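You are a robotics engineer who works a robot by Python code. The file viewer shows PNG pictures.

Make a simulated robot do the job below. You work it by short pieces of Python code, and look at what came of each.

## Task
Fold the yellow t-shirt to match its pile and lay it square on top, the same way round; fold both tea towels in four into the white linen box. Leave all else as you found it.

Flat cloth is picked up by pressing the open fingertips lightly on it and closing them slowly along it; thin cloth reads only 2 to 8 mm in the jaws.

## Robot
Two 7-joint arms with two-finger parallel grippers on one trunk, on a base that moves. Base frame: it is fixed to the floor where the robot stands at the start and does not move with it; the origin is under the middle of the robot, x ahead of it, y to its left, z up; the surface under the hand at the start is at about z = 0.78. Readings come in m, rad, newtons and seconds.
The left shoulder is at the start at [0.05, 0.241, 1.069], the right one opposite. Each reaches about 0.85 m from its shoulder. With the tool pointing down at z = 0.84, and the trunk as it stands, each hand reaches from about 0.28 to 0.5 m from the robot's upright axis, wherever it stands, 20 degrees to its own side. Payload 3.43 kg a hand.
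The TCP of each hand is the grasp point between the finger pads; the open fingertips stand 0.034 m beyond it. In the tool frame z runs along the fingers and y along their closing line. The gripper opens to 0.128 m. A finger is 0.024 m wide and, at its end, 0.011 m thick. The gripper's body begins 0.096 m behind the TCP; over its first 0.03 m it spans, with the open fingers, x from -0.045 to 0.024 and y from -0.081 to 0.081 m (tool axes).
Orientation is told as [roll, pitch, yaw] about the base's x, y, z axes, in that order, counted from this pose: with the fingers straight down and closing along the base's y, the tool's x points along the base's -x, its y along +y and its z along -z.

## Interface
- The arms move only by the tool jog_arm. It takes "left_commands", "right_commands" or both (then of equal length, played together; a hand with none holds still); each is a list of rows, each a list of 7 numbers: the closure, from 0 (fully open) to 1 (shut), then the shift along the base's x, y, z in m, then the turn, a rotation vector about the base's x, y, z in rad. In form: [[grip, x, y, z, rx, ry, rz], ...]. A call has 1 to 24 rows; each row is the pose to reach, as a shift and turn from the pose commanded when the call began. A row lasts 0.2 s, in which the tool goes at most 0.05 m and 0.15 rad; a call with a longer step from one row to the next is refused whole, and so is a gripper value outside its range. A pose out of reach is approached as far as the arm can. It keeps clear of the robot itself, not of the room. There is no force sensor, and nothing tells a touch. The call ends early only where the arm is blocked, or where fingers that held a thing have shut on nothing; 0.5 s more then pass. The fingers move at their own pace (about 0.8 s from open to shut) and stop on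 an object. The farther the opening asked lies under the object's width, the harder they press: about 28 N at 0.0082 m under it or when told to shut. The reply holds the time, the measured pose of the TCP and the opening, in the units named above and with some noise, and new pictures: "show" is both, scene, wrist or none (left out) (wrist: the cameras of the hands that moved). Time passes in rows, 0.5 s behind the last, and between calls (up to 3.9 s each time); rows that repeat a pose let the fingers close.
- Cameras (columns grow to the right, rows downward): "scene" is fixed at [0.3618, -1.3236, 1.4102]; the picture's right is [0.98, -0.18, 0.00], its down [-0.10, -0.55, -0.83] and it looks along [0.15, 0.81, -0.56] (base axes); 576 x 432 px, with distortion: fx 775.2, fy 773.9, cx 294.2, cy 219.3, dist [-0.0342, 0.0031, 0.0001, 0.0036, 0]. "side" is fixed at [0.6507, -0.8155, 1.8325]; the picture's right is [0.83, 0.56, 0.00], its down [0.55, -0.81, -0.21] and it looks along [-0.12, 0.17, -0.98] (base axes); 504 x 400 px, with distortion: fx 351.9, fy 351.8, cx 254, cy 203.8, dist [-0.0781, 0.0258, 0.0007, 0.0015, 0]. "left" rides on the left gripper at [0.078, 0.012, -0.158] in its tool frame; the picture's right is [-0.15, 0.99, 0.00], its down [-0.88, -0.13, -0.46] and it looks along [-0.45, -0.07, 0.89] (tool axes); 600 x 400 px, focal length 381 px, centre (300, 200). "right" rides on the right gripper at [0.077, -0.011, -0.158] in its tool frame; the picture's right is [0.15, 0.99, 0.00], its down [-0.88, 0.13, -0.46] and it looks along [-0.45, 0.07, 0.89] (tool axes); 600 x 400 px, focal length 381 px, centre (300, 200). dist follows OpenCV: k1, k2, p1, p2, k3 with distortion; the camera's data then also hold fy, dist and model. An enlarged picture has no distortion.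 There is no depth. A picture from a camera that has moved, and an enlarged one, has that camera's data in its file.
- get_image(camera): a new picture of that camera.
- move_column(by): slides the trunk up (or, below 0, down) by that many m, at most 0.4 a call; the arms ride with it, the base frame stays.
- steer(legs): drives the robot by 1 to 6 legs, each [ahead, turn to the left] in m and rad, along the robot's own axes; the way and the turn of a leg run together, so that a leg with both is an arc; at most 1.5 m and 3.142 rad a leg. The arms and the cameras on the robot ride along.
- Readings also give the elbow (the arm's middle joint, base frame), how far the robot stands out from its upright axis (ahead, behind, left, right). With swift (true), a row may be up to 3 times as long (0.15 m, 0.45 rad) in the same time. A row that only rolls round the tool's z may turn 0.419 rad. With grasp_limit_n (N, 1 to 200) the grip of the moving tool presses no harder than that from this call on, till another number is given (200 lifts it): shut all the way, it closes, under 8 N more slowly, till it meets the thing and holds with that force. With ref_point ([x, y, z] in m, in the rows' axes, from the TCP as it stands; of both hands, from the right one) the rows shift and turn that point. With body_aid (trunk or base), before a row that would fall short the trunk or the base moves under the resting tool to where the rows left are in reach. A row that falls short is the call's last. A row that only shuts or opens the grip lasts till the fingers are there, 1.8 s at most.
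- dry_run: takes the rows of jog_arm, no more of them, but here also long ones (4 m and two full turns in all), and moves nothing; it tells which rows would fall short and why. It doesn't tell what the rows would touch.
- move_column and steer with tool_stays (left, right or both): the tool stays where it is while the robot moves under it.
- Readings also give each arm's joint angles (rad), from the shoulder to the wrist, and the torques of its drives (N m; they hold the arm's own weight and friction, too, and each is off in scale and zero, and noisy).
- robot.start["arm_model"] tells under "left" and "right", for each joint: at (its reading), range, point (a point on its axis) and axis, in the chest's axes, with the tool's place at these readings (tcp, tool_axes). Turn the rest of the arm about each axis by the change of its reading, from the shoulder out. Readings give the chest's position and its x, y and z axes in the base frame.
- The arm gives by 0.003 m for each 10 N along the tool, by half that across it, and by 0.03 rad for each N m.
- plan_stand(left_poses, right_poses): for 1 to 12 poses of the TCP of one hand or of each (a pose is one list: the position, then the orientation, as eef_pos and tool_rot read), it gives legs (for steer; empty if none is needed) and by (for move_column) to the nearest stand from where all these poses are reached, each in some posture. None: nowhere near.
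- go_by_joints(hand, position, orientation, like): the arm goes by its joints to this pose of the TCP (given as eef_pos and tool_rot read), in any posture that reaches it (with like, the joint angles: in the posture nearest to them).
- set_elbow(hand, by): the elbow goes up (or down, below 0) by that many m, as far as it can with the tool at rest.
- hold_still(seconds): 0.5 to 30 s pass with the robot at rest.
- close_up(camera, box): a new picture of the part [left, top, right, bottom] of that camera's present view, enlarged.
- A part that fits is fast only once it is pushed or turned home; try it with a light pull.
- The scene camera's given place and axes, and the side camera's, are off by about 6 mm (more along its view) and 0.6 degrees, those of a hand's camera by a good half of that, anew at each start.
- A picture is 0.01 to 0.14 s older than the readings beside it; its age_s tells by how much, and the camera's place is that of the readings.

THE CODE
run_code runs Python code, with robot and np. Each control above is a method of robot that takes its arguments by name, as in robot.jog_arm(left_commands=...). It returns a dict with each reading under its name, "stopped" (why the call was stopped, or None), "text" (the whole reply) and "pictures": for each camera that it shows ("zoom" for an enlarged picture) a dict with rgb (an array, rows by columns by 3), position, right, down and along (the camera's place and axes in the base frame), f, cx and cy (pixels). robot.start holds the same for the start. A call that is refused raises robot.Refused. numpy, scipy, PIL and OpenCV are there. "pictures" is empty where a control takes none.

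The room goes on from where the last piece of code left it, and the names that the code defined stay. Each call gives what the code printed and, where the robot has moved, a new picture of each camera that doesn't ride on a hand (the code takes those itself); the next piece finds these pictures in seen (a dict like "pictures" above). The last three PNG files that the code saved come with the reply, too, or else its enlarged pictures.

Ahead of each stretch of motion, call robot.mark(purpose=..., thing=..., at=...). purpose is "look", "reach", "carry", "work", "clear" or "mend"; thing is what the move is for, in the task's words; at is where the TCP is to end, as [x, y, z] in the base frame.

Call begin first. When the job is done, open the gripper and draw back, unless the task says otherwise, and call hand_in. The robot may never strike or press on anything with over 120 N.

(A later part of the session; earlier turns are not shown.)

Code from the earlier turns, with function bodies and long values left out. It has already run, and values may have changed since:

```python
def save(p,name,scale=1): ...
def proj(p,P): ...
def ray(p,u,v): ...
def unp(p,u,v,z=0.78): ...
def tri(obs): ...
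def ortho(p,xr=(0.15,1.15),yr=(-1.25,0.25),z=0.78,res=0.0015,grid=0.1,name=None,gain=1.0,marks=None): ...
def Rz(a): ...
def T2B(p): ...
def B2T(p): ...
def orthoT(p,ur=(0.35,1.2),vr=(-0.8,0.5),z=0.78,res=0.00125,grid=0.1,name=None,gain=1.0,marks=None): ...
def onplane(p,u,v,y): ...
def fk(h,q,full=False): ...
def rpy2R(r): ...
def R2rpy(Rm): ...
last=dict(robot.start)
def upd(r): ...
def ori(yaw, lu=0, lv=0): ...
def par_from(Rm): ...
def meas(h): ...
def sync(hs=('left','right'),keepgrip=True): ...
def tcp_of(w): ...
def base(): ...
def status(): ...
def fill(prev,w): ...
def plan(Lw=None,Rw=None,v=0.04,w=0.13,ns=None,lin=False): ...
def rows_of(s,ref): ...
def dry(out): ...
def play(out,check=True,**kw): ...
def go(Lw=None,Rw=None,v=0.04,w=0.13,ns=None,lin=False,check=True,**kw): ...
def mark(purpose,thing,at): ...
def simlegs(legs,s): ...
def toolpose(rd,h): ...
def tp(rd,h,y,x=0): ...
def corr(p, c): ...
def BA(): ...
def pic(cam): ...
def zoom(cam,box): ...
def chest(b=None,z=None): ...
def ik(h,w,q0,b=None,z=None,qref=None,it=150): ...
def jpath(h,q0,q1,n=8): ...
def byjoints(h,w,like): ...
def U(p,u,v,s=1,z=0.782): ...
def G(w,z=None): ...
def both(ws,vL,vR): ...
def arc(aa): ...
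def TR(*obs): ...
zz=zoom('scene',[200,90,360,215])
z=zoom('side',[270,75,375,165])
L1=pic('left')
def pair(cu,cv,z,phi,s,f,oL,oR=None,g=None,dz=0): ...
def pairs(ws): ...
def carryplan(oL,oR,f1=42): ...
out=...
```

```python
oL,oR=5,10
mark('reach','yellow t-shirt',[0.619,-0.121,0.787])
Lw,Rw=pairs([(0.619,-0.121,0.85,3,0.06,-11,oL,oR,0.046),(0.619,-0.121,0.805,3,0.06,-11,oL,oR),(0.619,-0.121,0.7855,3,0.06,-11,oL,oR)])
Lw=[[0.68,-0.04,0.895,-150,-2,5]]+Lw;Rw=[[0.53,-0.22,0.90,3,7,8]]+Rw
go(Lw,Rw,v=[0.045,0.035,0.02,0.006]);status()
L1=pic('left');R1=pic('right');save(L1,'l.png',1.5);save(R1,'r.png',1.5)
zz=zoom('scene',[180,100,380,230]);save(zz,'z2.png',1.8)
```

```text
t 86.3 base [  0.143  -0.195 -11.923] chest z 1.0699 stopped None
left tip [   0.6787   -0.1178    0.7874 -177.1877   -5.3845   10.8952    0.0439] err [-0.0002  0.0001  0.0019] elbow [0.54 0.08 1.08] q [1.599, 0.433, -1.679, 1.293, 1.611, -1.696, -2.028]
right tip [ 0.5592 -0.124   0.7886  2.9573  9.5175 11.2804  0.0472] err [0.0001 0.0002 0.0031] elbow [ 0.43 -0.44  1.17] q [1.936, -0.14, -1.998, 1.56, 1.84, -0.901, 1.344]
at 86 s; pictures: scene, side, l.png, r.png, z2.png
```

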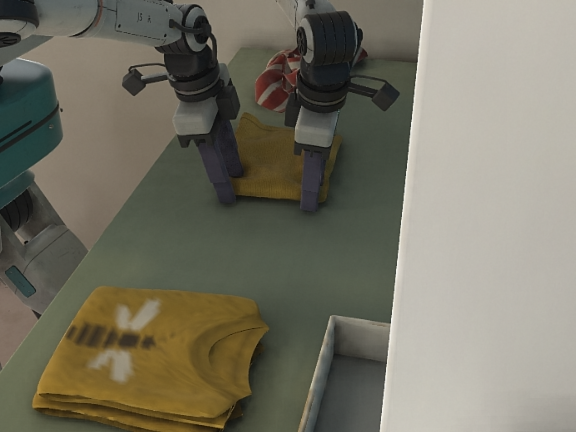

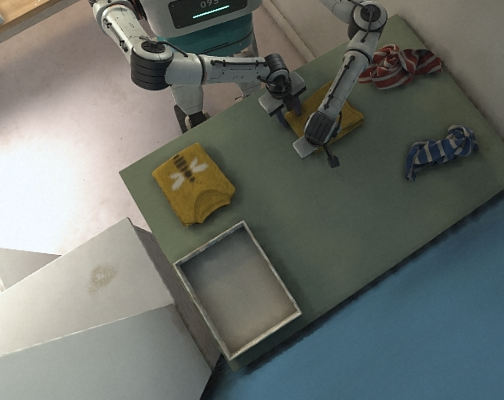

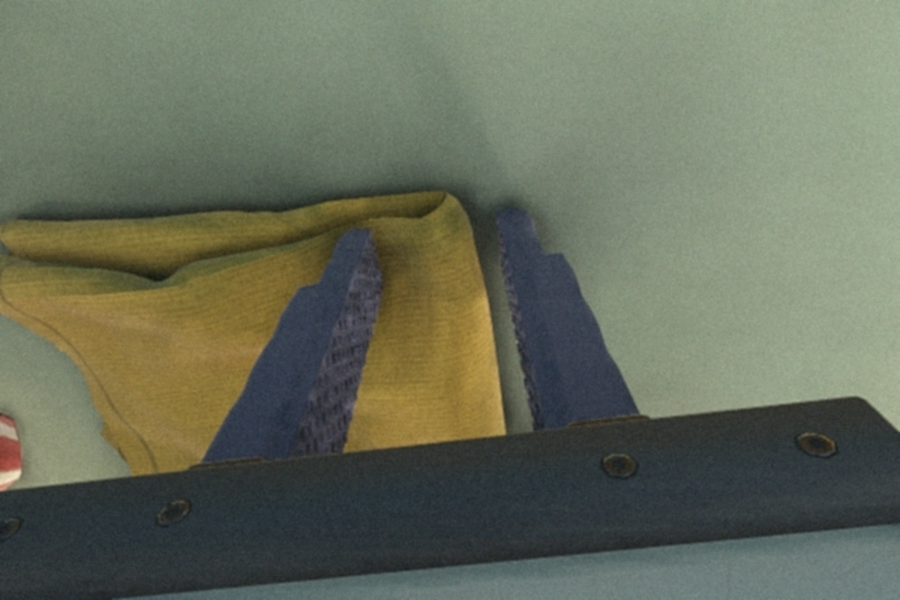

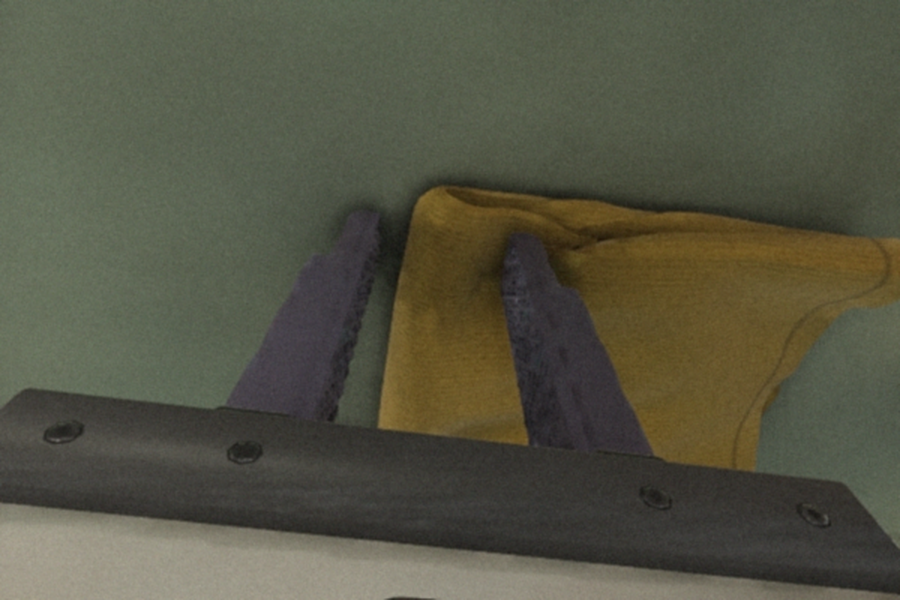

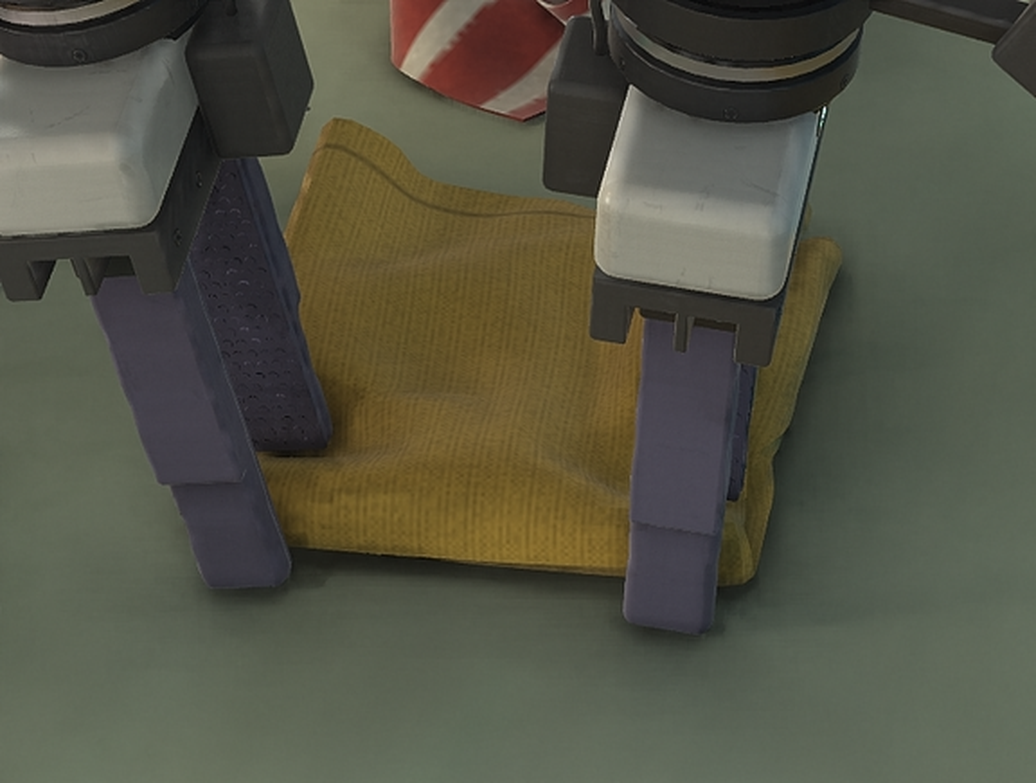

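```python
Lw,Rw=pairs([(0.6187,-0.114,0.7855,3,0.06,-13,oL,oR,0.032),(0.6184,-0.108,0.7855,3,0.06,-15,oL,oR,0.02),(0.6182,-0.104,0.7855,3,0.06,-17,oL,oR,0.008),(0.6182,-0.104,0.7855,3,0.06,-17,oL,oR,0.0),(0.6182,-0.104,0.7855,3,0.06,-17,oL,oR,0.0)])
go(Lw,Rw,ns=[2,2,2,1,1],lin=True);status()
zl=zoom('left',[200,60,400,240]);save(zl,'l.png',1.3);zr=zoom('right',[200,60,400,240]);save(zr,'r.png',1.3)
zz=zoom('scene',[180,100,380,230]);save(zz,'z2.png',1.8)
```

```text
t 88.9 base [  0.143  -0.195 -11.923] chest z 1.0694 stopped None
left tip [   0.6779   -0.1018    0.7891 -177.0434   -5.7636   16.873     0.0083] err [-0.0002 -0.001   0.0036] elbow [0.54 0.07 1.08] q [1.623, 0.391, -1.738, 1.258, 1.609, -1.752, -2.028]
right tip [ 0.5576 -0.1058  0.7885  2.6572  9.4218 17.975   0.0076] err [-0.0007  0.0013  0.003 ] elbow [ 0.43 -0.45  1.16] q [1.897, -0.094, -1.984, 1.595, 1.801, -0.801, 1.358]
at 89 s; pictures: scene, side, l.png, r.png, z2.png
```

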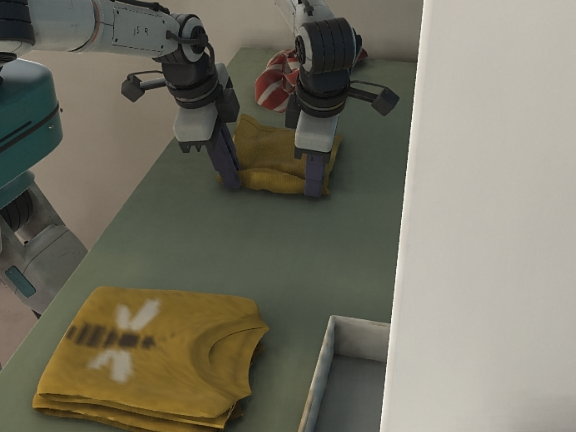

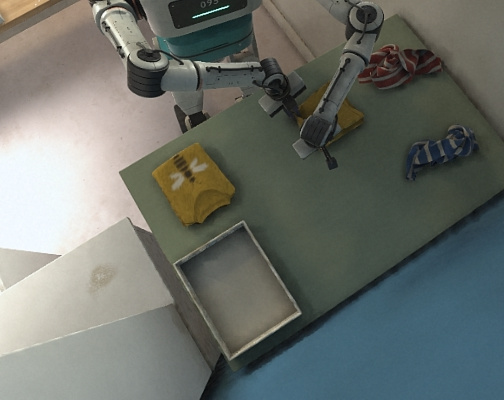

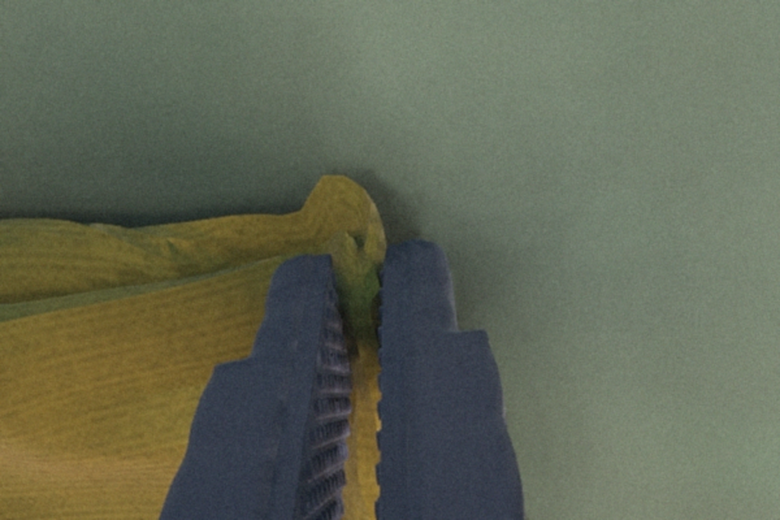

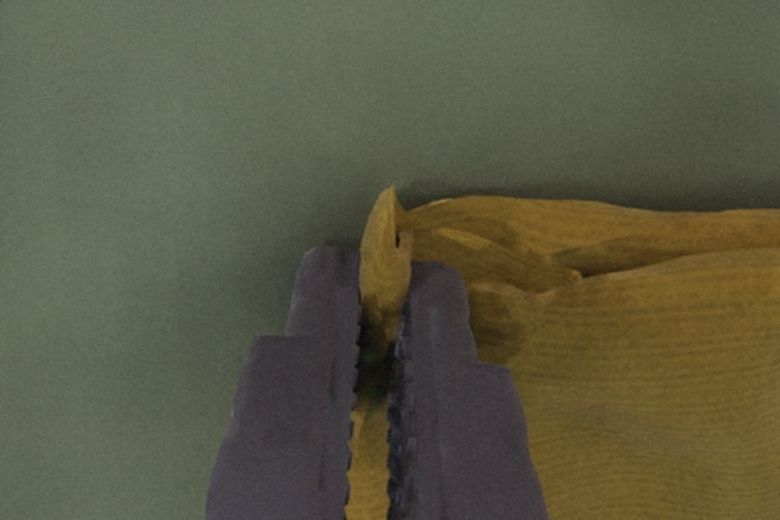

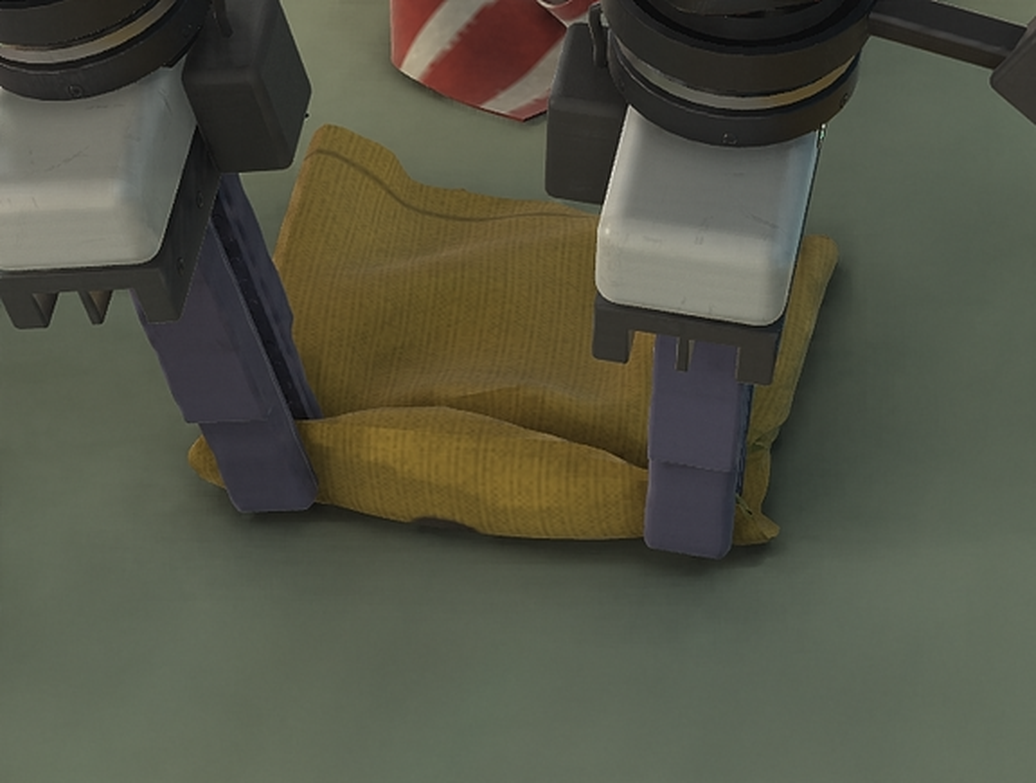

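```python
mark('carry','yellow t-shirt',[0.506,-0.503,0.832])
cp=carryplan(oL,oR)
cp[0]=(0.619,-0.10,0.86,3,0.06,-16,oL,oR)
go(*pairs(cp[:5]),v=0.033,w=0.11);status()
zz=zoom('scene',[130,80,430,400]);save(zz,'z2.png',1.8)
L1=pic('left');R1=pic('right');save(L1,'l.png',1.5);save(R1,'r.png',1.5)
```

```text
t 95.2 base [  0.143  -0.195 -11.923] chest z 1.0702 stopped None
left tip [  0.7438  -0.4247   1.0496 -89.111   41.9835 -10.3393   0.0068] err [-0.0001  0.0003 -0.0004] elbow [ 0.45 -0.1   1.25] q [2.236, -0.229, -2.023, 0.977, 1.758, -1.143, -0.155]
right tip [ 0.7456 -0.5452  1.0498 90.9896 42.2606  4.7544  0.0068] err [-0.0005 -0.0002 -0.0002] elbow [ 0.3  -0.68  1.17] q [2.025, 0.791, -1.679, 1.463, 1.592, -1.126, -1.073]
at 96 s; pictures: scene, side, z2.png, l.png, r.png
```

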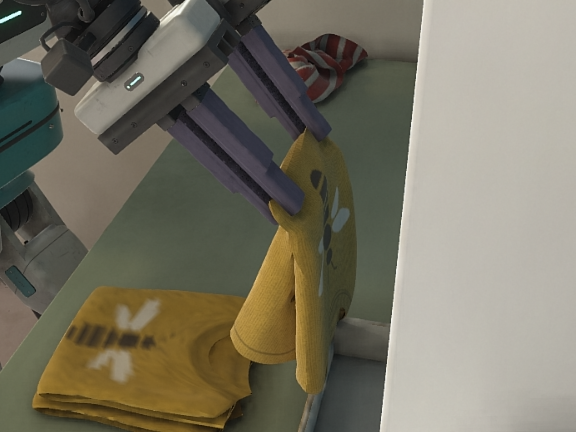

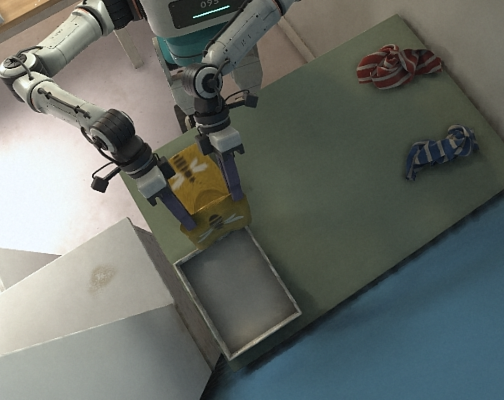

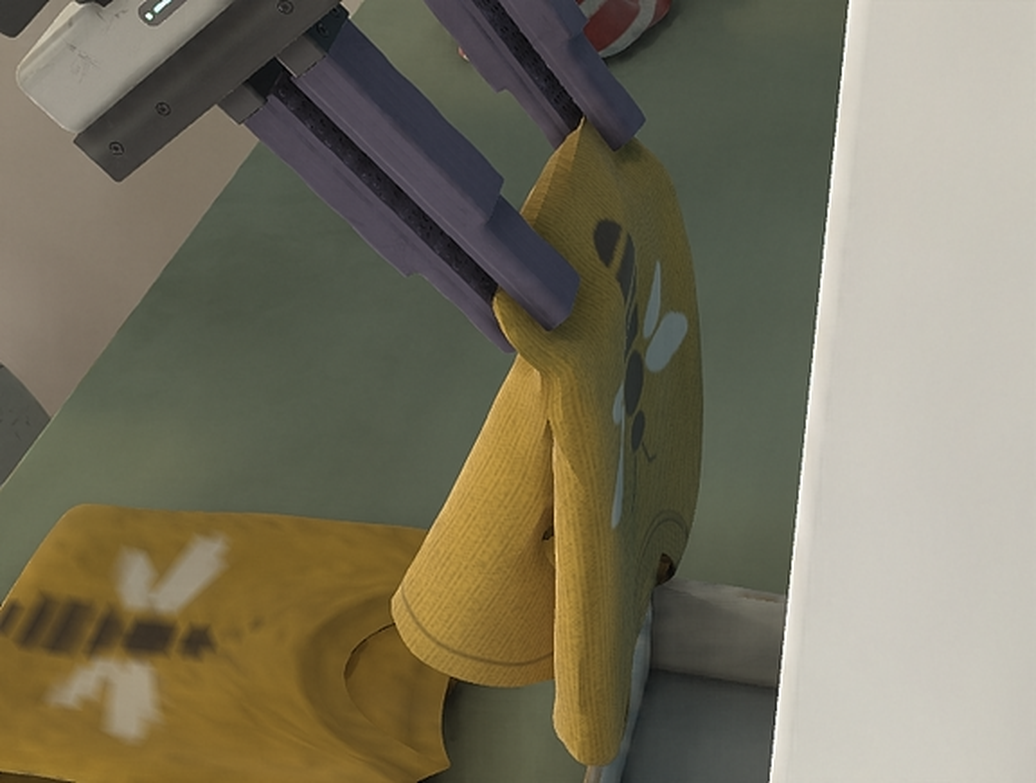

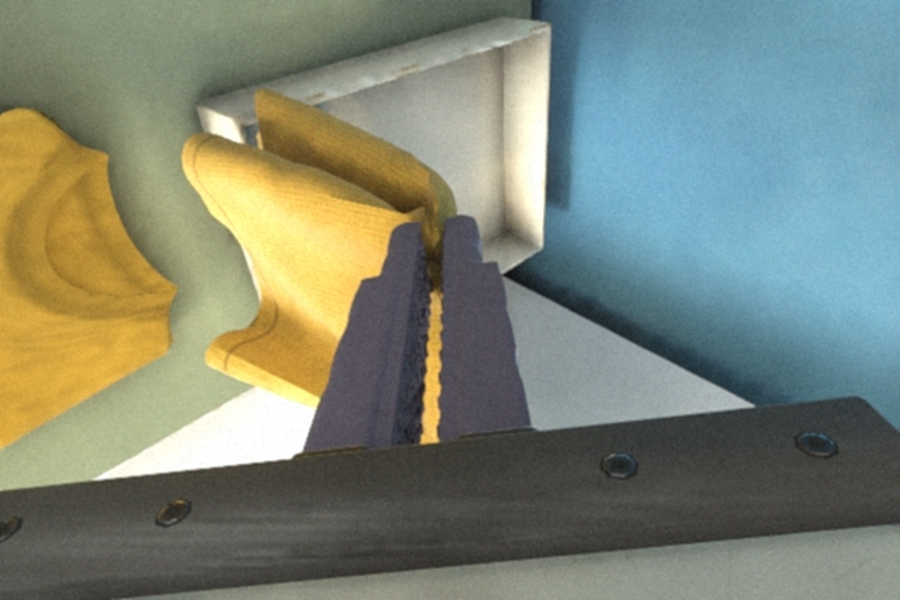

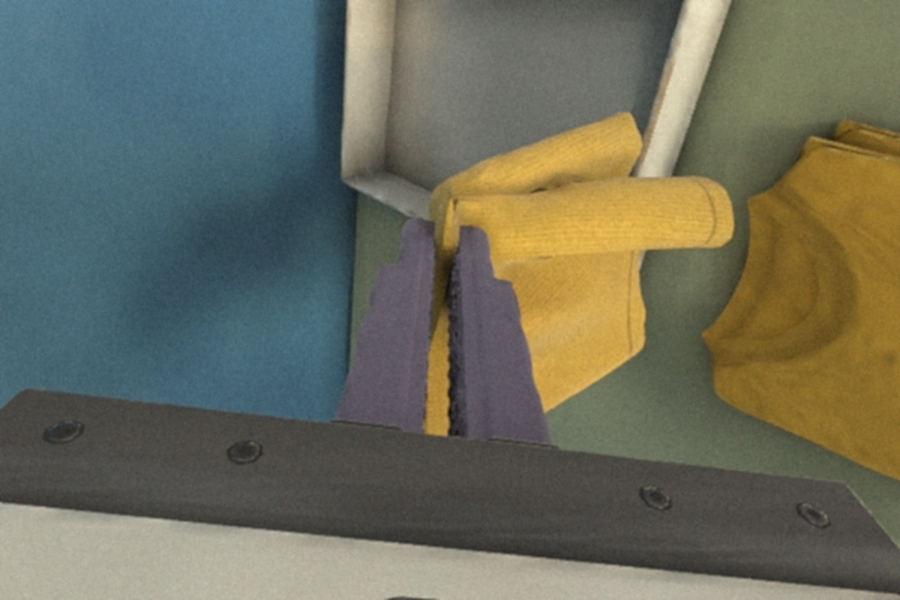

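```python
print('hem right corner',TR((zz,395,610,1.8),(R1,730,215,1.5),(L1,208,357,1.5)))
print('hem left corner',TR((R1,643,345,1.5),(L1,187,145,1.5)))
print('shoulder right',TR((zz,590,762,1.8),(R1,630,118,1.5)))
print('shoulder left',U(L1,260,92,1.5,0.865))
for a in [(185,150),(200,195),(240,240),(258,290),(255,325),(230,335),(208,352)]:print(a,U(L1,*a,1.5,0.87))
z=zoom('side',[150,150,300,290]);save(z,'z1.png',2)
```

```text
hem right corner (array([ 0.6882, -0.5421,  0.896 ]), np.float64(8.9))
hem left corner (array([ 0.7263, -0.4296,  0.8523]), np.float64(4.0))
shoulder right (array([ 0.7696, -0.5735,  0.8705]), np.float64(0.4))
shoulder left [ 0.7748 -0.4095  0.865 ]
(185, 150) [ 0.7226 -0.4261  0.87  ]
(200, 195) [ 0.7221 -0.4525  0.87  ]
(240, 240) [ 0.7357 -0.4881  0.87  ]
(258, 290) [ 0.7366 -0.5266  0.87  ]
(255, 325) [ 0.7274 -0.5506  0.87  ]
(230, 335) [ 0.7099 -0.5485  0.87  ]
(208, 352) [ 0.6934 -0.5525  0.87  ]
at 97 s; pictures: z1.png
```

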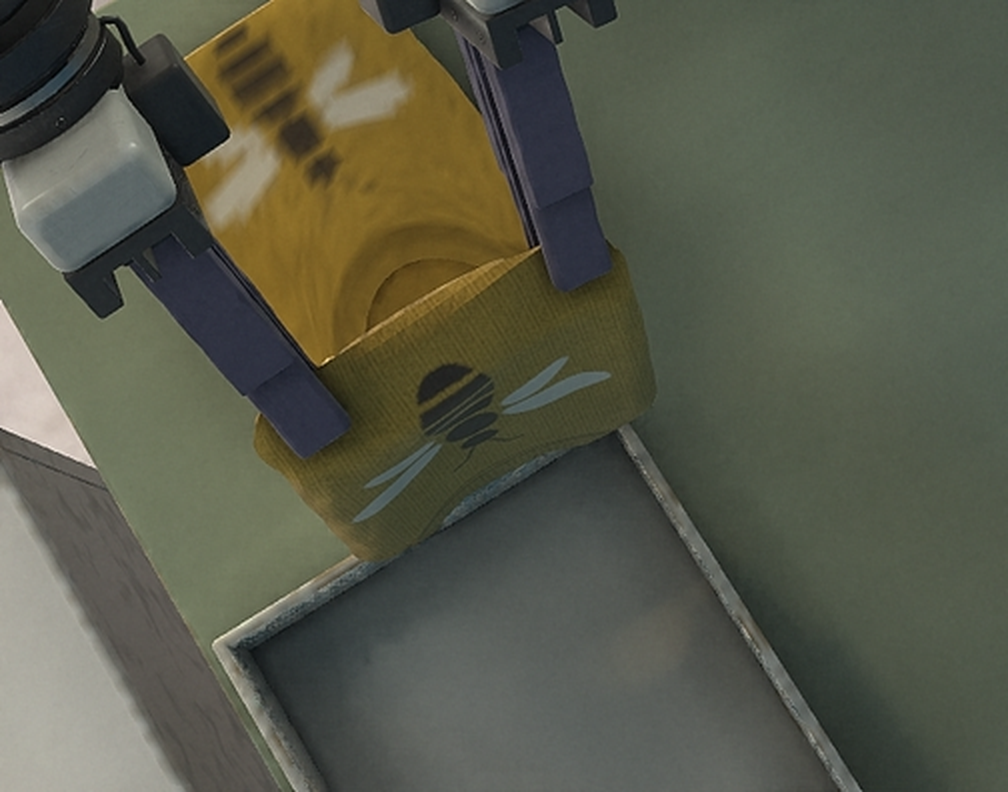

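```python
aL,aR=oL+8,oR-6
ws=[(0.722,-0.53,1.012,91,0.061,42,aL,aR),(0.69,-0.535,0.982,91,0.061,41,aL,aR),(0.665,-0.525,0.965,91,0.061,40,aL,aR),(0.635,-0.497,0.945,91,0.061,38,aL,aR)]
out=plan(*pairs(ws),v=0.016);print(len(out['left']),dry(out));play(out);status()
zz=zoom('scene',[80,150,380,432]);save(zz,'z2.png',1.8)
L1=pic('left');R1=pic('right');save(L1,'l.png',1.5);save(R1,'r.png',1.5)
```

```text
13 every row is in reach
t 101.1 base [  0.143  -0.195 -11.923] chest z 1.0699 stopped None
left tip [  0.6342  -0.4358   0.9451 -89.1472  38.4573 -12.7341   0.0068] err [0.0003 0.0002 0.0001] elbow [ 0.51 -0.08  1.14] q [1.805, -0.12, -1.552, 1.459, 1.098, -1.518, 0.248]
right tip [ 0.636  -0.5578  0.9446 90.9185 37.9862  4.3758  0.0068] err [-0.      0.0002 -0.0004] elbow [ 0.22 -0.73  1.13] q [1.995, 1.133, -1.792, 1.967, 1.452, -1.075, -0.895]
at 102 s; pictures: scene, side, z2.png, l.png, r.png
```

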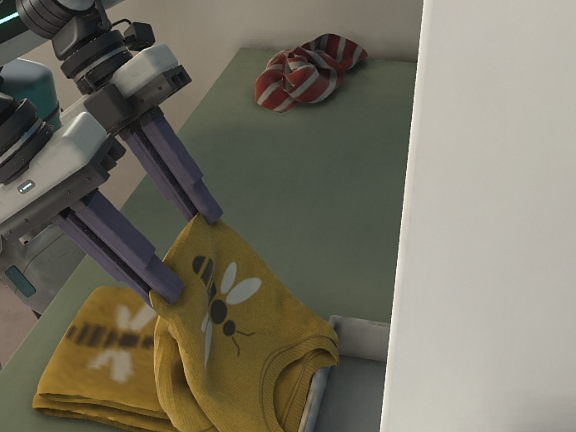

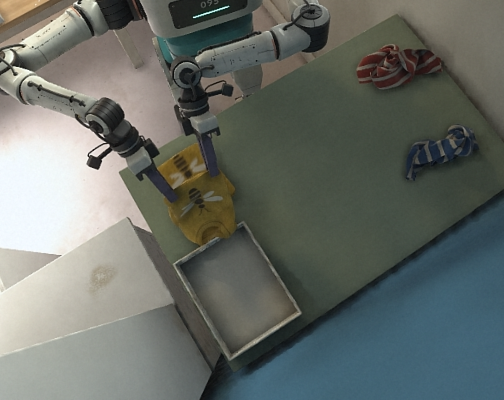

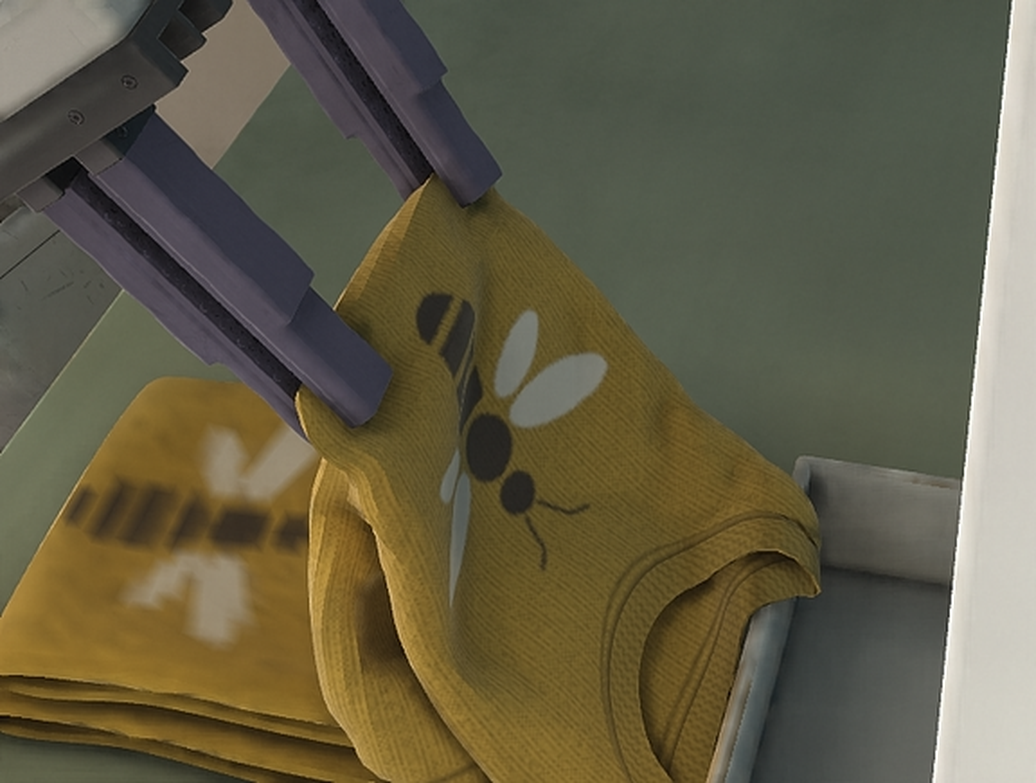

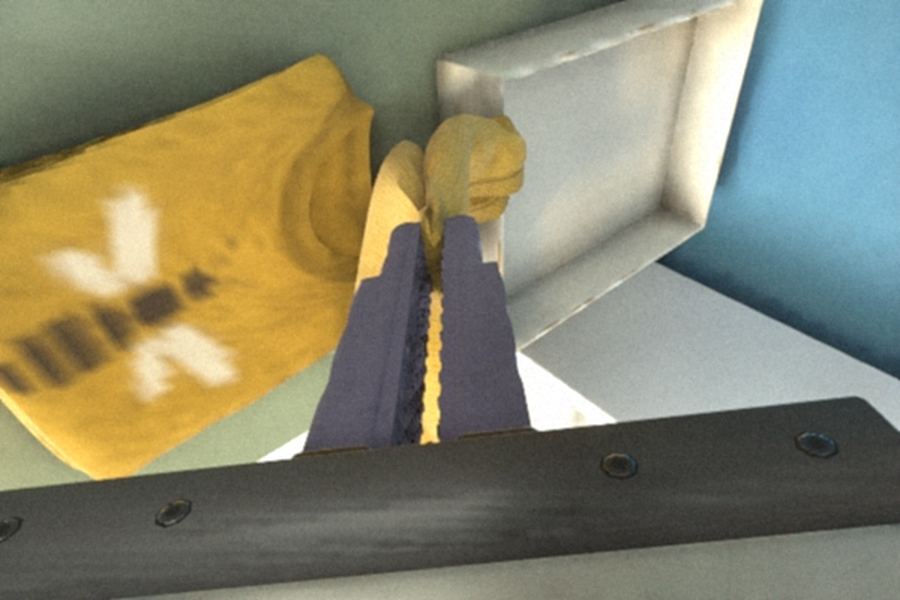

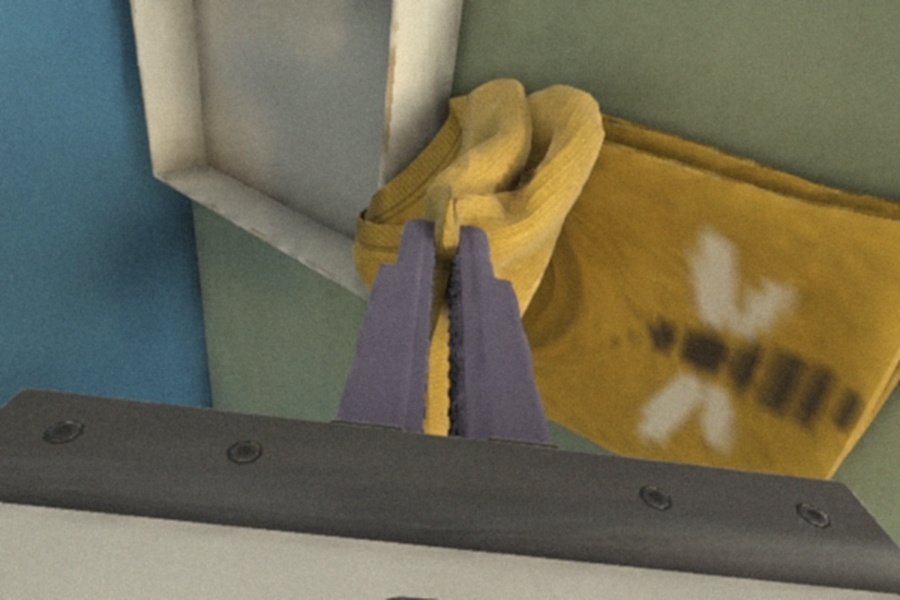

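```python
z=zoom('side',[140,140,270,265]);save(z,'z1.png',2)
orthoT(z,ur=(0.45,0.85),vr=(-0.68,-0.33),z=0.83,res=0.0005,grid=0.05,name='o.png',gain=1.3);
```

```text
at 102 s; pictures: z1.png, o.png
```

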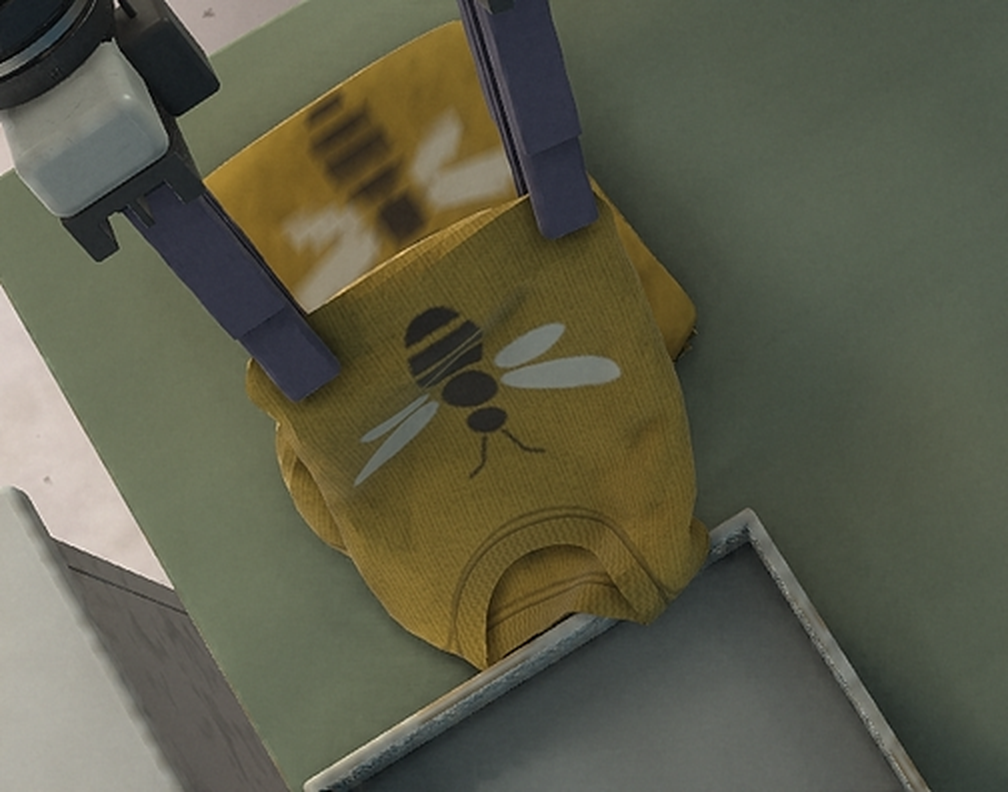

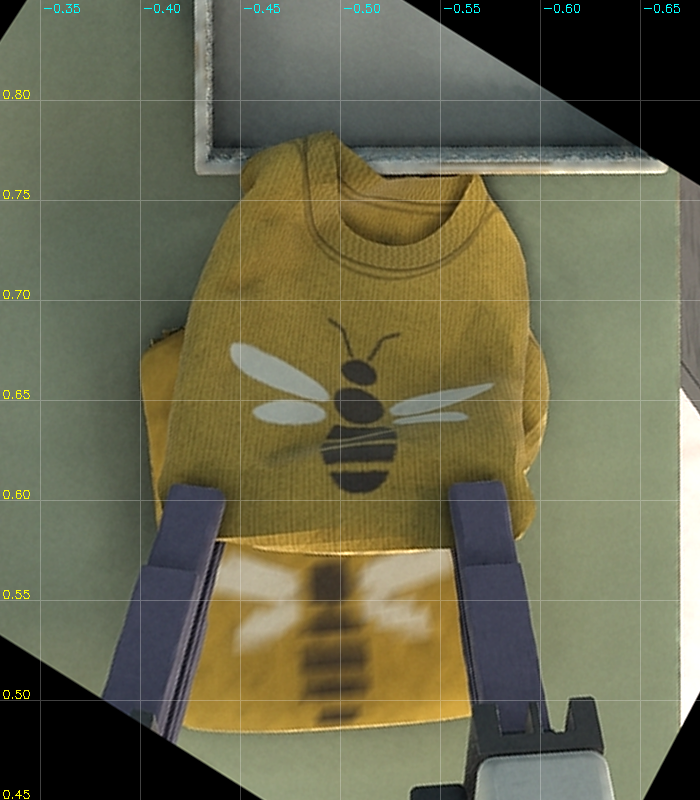

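```python
ws=[(0.605,-0.462,0.942,97,0.061,37,aL,aR),(0.57,-0.468,0.912,97,0.061,36,aL-2,aR+2)]
out=plan(*pairs(ws),v=0.016);print(len(out['left']),dry(out));play(out);status()
zz=zoom('scene',[30,200,330,432]);save(zz,'z2.png',1.8)
z=zoom('side',[135,130,265,255]);save(z,'z1.png',2)
orthoT(z,ur=(0.45,0.85),vr=(-0.68,-0.33),z=0.83,res=0.0005,grid=0.05,name='o.png',gain=1.3);
```

```text
8 every row is in reach
t 103.4 base [  0.143  -0.195 -11.923] chest z 1.0699 stopped None
left tip [  0.5622  -0.4074   0.9115 -83.301   37.342   -6.6144   0.0068] err [-0.0004  0.0001 -0.0005] elbow [ 0.51 -0.1   1.13] q [1.775, -0.173, -1.559, 1.635, 1.129, -1.705, 0.527]
right tip [ 0.577  -0.5285  0.9117 97.2077 34.957  10.3485  0.0068] err [-0.0004  0.     -0.0003] elbow [ 0.18 -0.74  1.11] q [1.946, 1.278, -1.778, 2.161, 1.485, -1.051, -0.965]
at 104 s; pictures: scene, side, z2.png, z1.png, o.png
```

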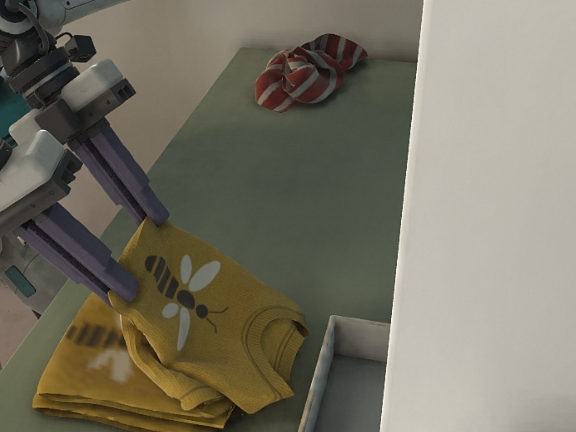

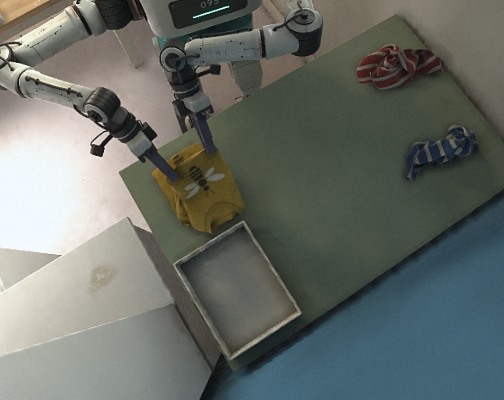

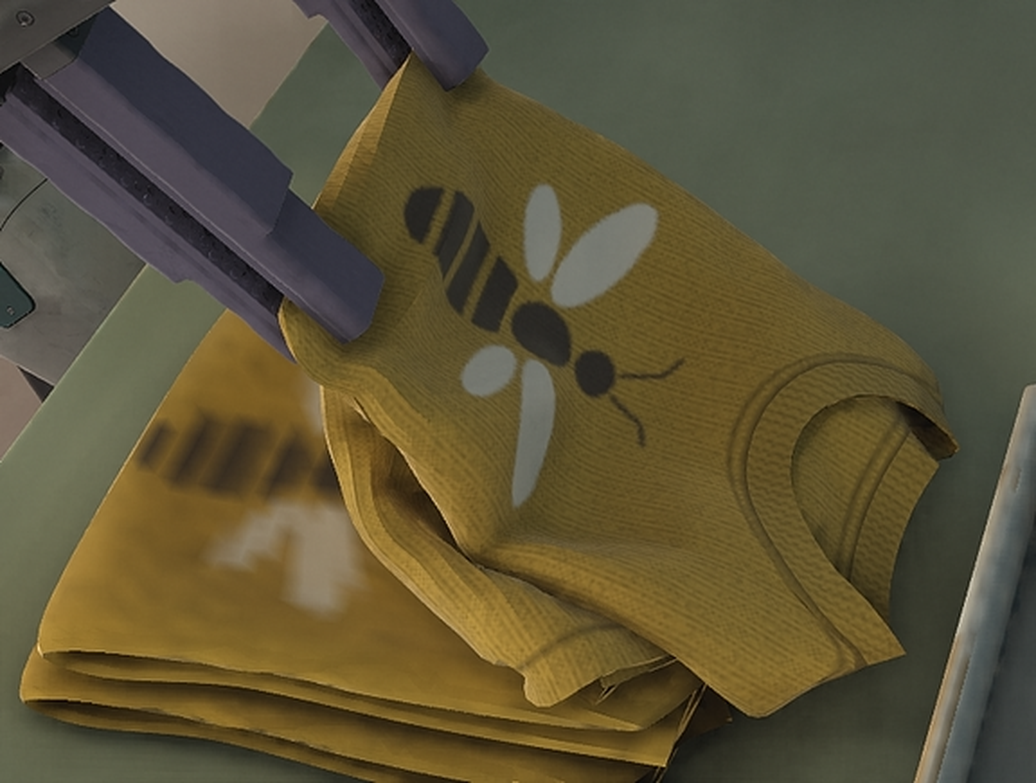

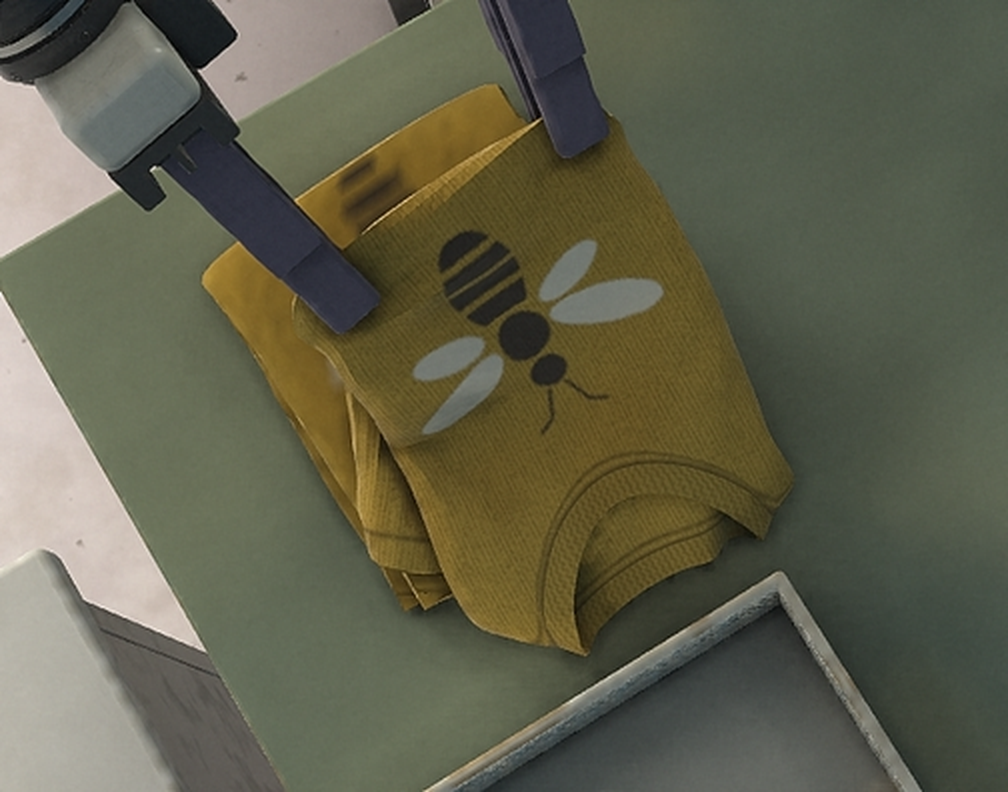

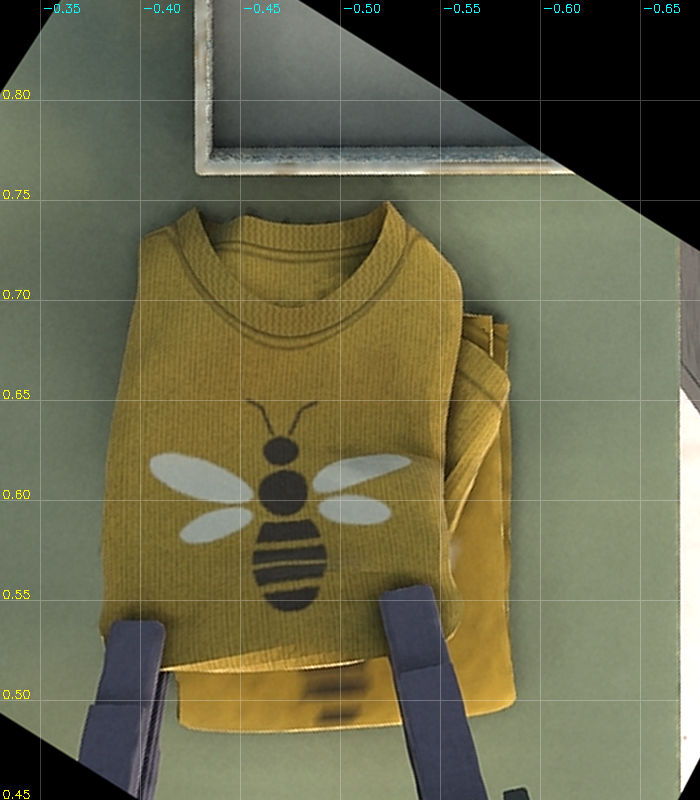

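```python
ws=[(0.535,-0.494,0.875,94,0.061,36,aL,aR),(0.512,-0.502,0.845,93,0.061,35,aL,aR),(0.505,-0.503,0.835,93,0.061,35,aL,aR)]
out=plan(*pairs(ws),v=[0.016,0.014,0.008]);print(len(out['left']),dry(out));play(out);status()
zz=zoom('scene',[10,230,300,432]);save(zz,'z2.png',1.8)
z=zoom('side',[135,120,265,245]);save(z,'z1.png',2)
orthoT(z,ur=(0.42,0.80),vr=(-0.68,-0.33),z=0.83,res=0.0005,grid=0.05,name='o.png',gain=1.3);
```

```text
10 every row is in reach
t 106.0 base [  0.143  -0.195 -11.923] chest z 1.0703 stopped None
left tip [  0.5027  -0.4423   0.8356 -86.9206  35.8859 -11.1136   0.0072] err [ 0.0009 -0.0002  0.0006] elbow [ 0.49 -0.14  1.09] q [1.655, -0.307, -1.686, 1.658, 1.016, -1.628, 0.674]
right tip [ 0.5088 -0.5636  0.8363 93.0437 34.8768  5.7065  0.0072] err [0.0007 0.0003 0.0013] elbow [ 0.1  -0.75  1.07] q [1.806, 1.546, -1.868, 2.375, 1.218, -0.983, -0.901]
at 106 s; pictures: scene, side, z2.png, z1.png, o.png
```

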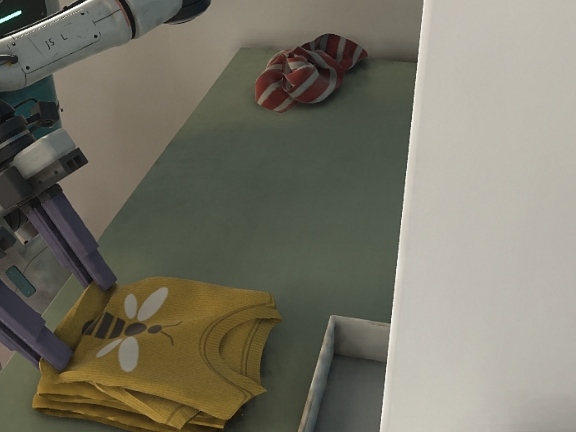

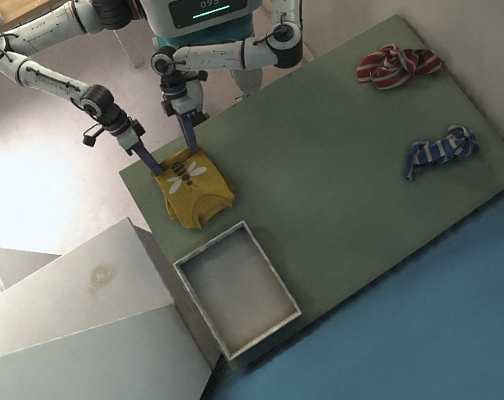

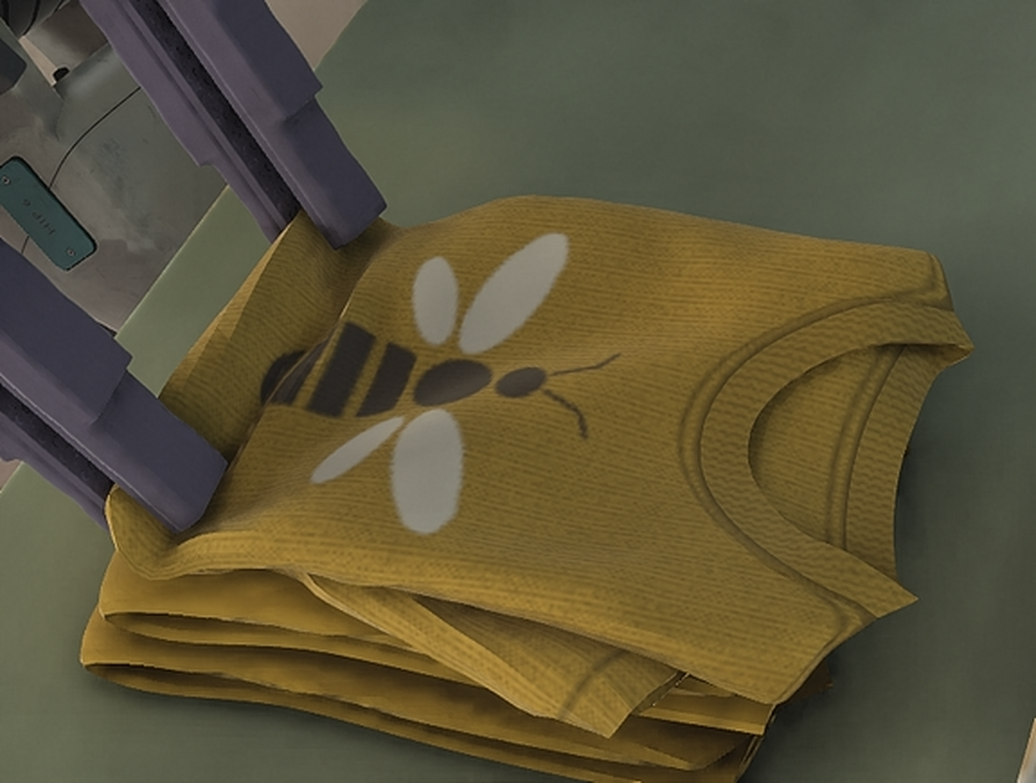

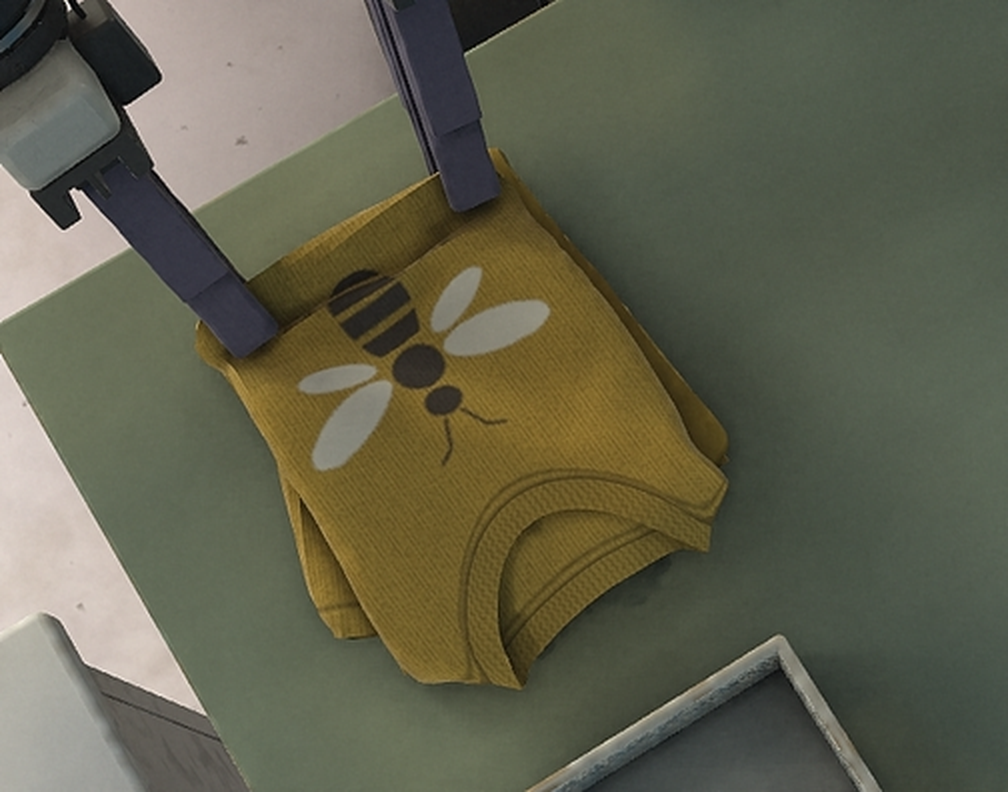

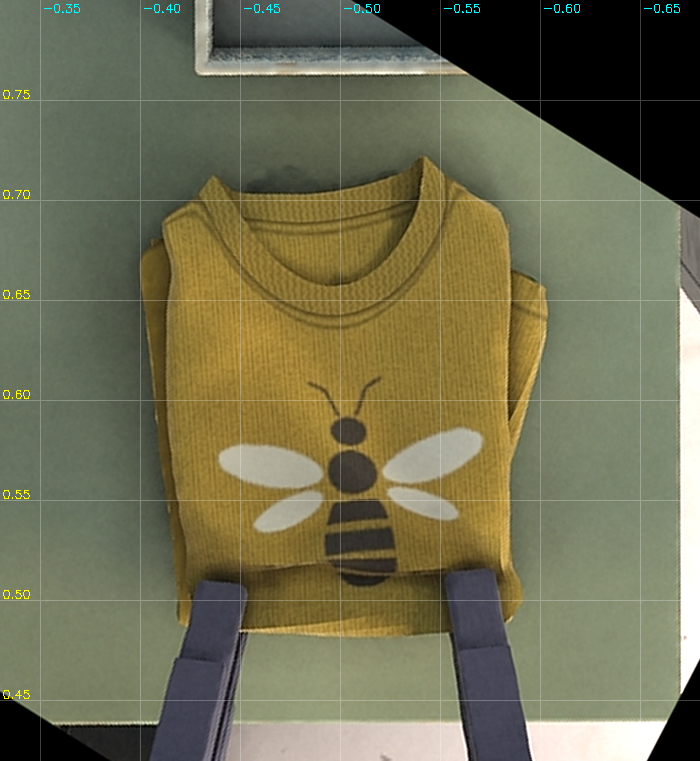

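```python
ws=[(0.496,-0.498,0.841,93.5,0.061,35,aL+2,aR,0.0),(0.496,-0.498,0.841,93.5,0.061,35,aL+2,aR,0.0),(0.488,-0.498,0.842,93.5,0.061,33,aL+4,aR,0.028),(0.462,-0.499,0.844,93.5,0.061,27,aL+9,aR,0.034),(0.455,-0.499,0.885,93.5,0.065,22,aL+14,aR,0.04)]
Lw,Rw=pairs(ws)
Lw.append([0.52,-0.28,0.94,-80,10,-12,0.05]);Rw.append([0.47,-0.62,0.95,80,10,0,0.05])
out=plan(Lw,Rw,v=[0.006,0.01,0.01,0.014,0.025,0.04],ns=[0,1,3,0,0,0]);print(len(out['left']),dry(out))
mark('clear','yellow t-shirt',[0.52,-0.28,0.94])
play(out);status()
zz=zoom('scene',[10,230,300,432]);save(zz,'z2.png',1.8)
z=zoom('side',[135,120,265,245]);save(z,'z1.png',2)
orthoT(z,ur=(0.42,0.80),vr=(-0.68,-0.33),z=0.83,res=0.0005,grid=0.05,name='o.png',gain=1.3);
```

```text
18 every row is in reach
t 110.1 base [  0.143  -0.195 -11.923] chest z 1.0708 stopped None
left tip [  0.5204  -0.2801   0.9401 -79.9704   9.9182 -12.1944   0.0511] err [ 0.0004 -0.0001  0.0001] elbow [0.54 0.05 1.1 ] q [1.658, 0.33, -1.225, 1.958, 1.566, -1.726, 0.436]
right tip [ 0.4702 -0.6193  0.9498 79.9437 10.115  -0.0393  0.0497] err [ 0.0002  0.0007 -0.0002] elbow [ 0.17 -0.74  1.12] q [2.1, 1.292, -1.686, 1.981, 1.778, -1.716, -0.897]
at 110 s; pictures: scene, side, z2.png, z1.png, o.png
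```

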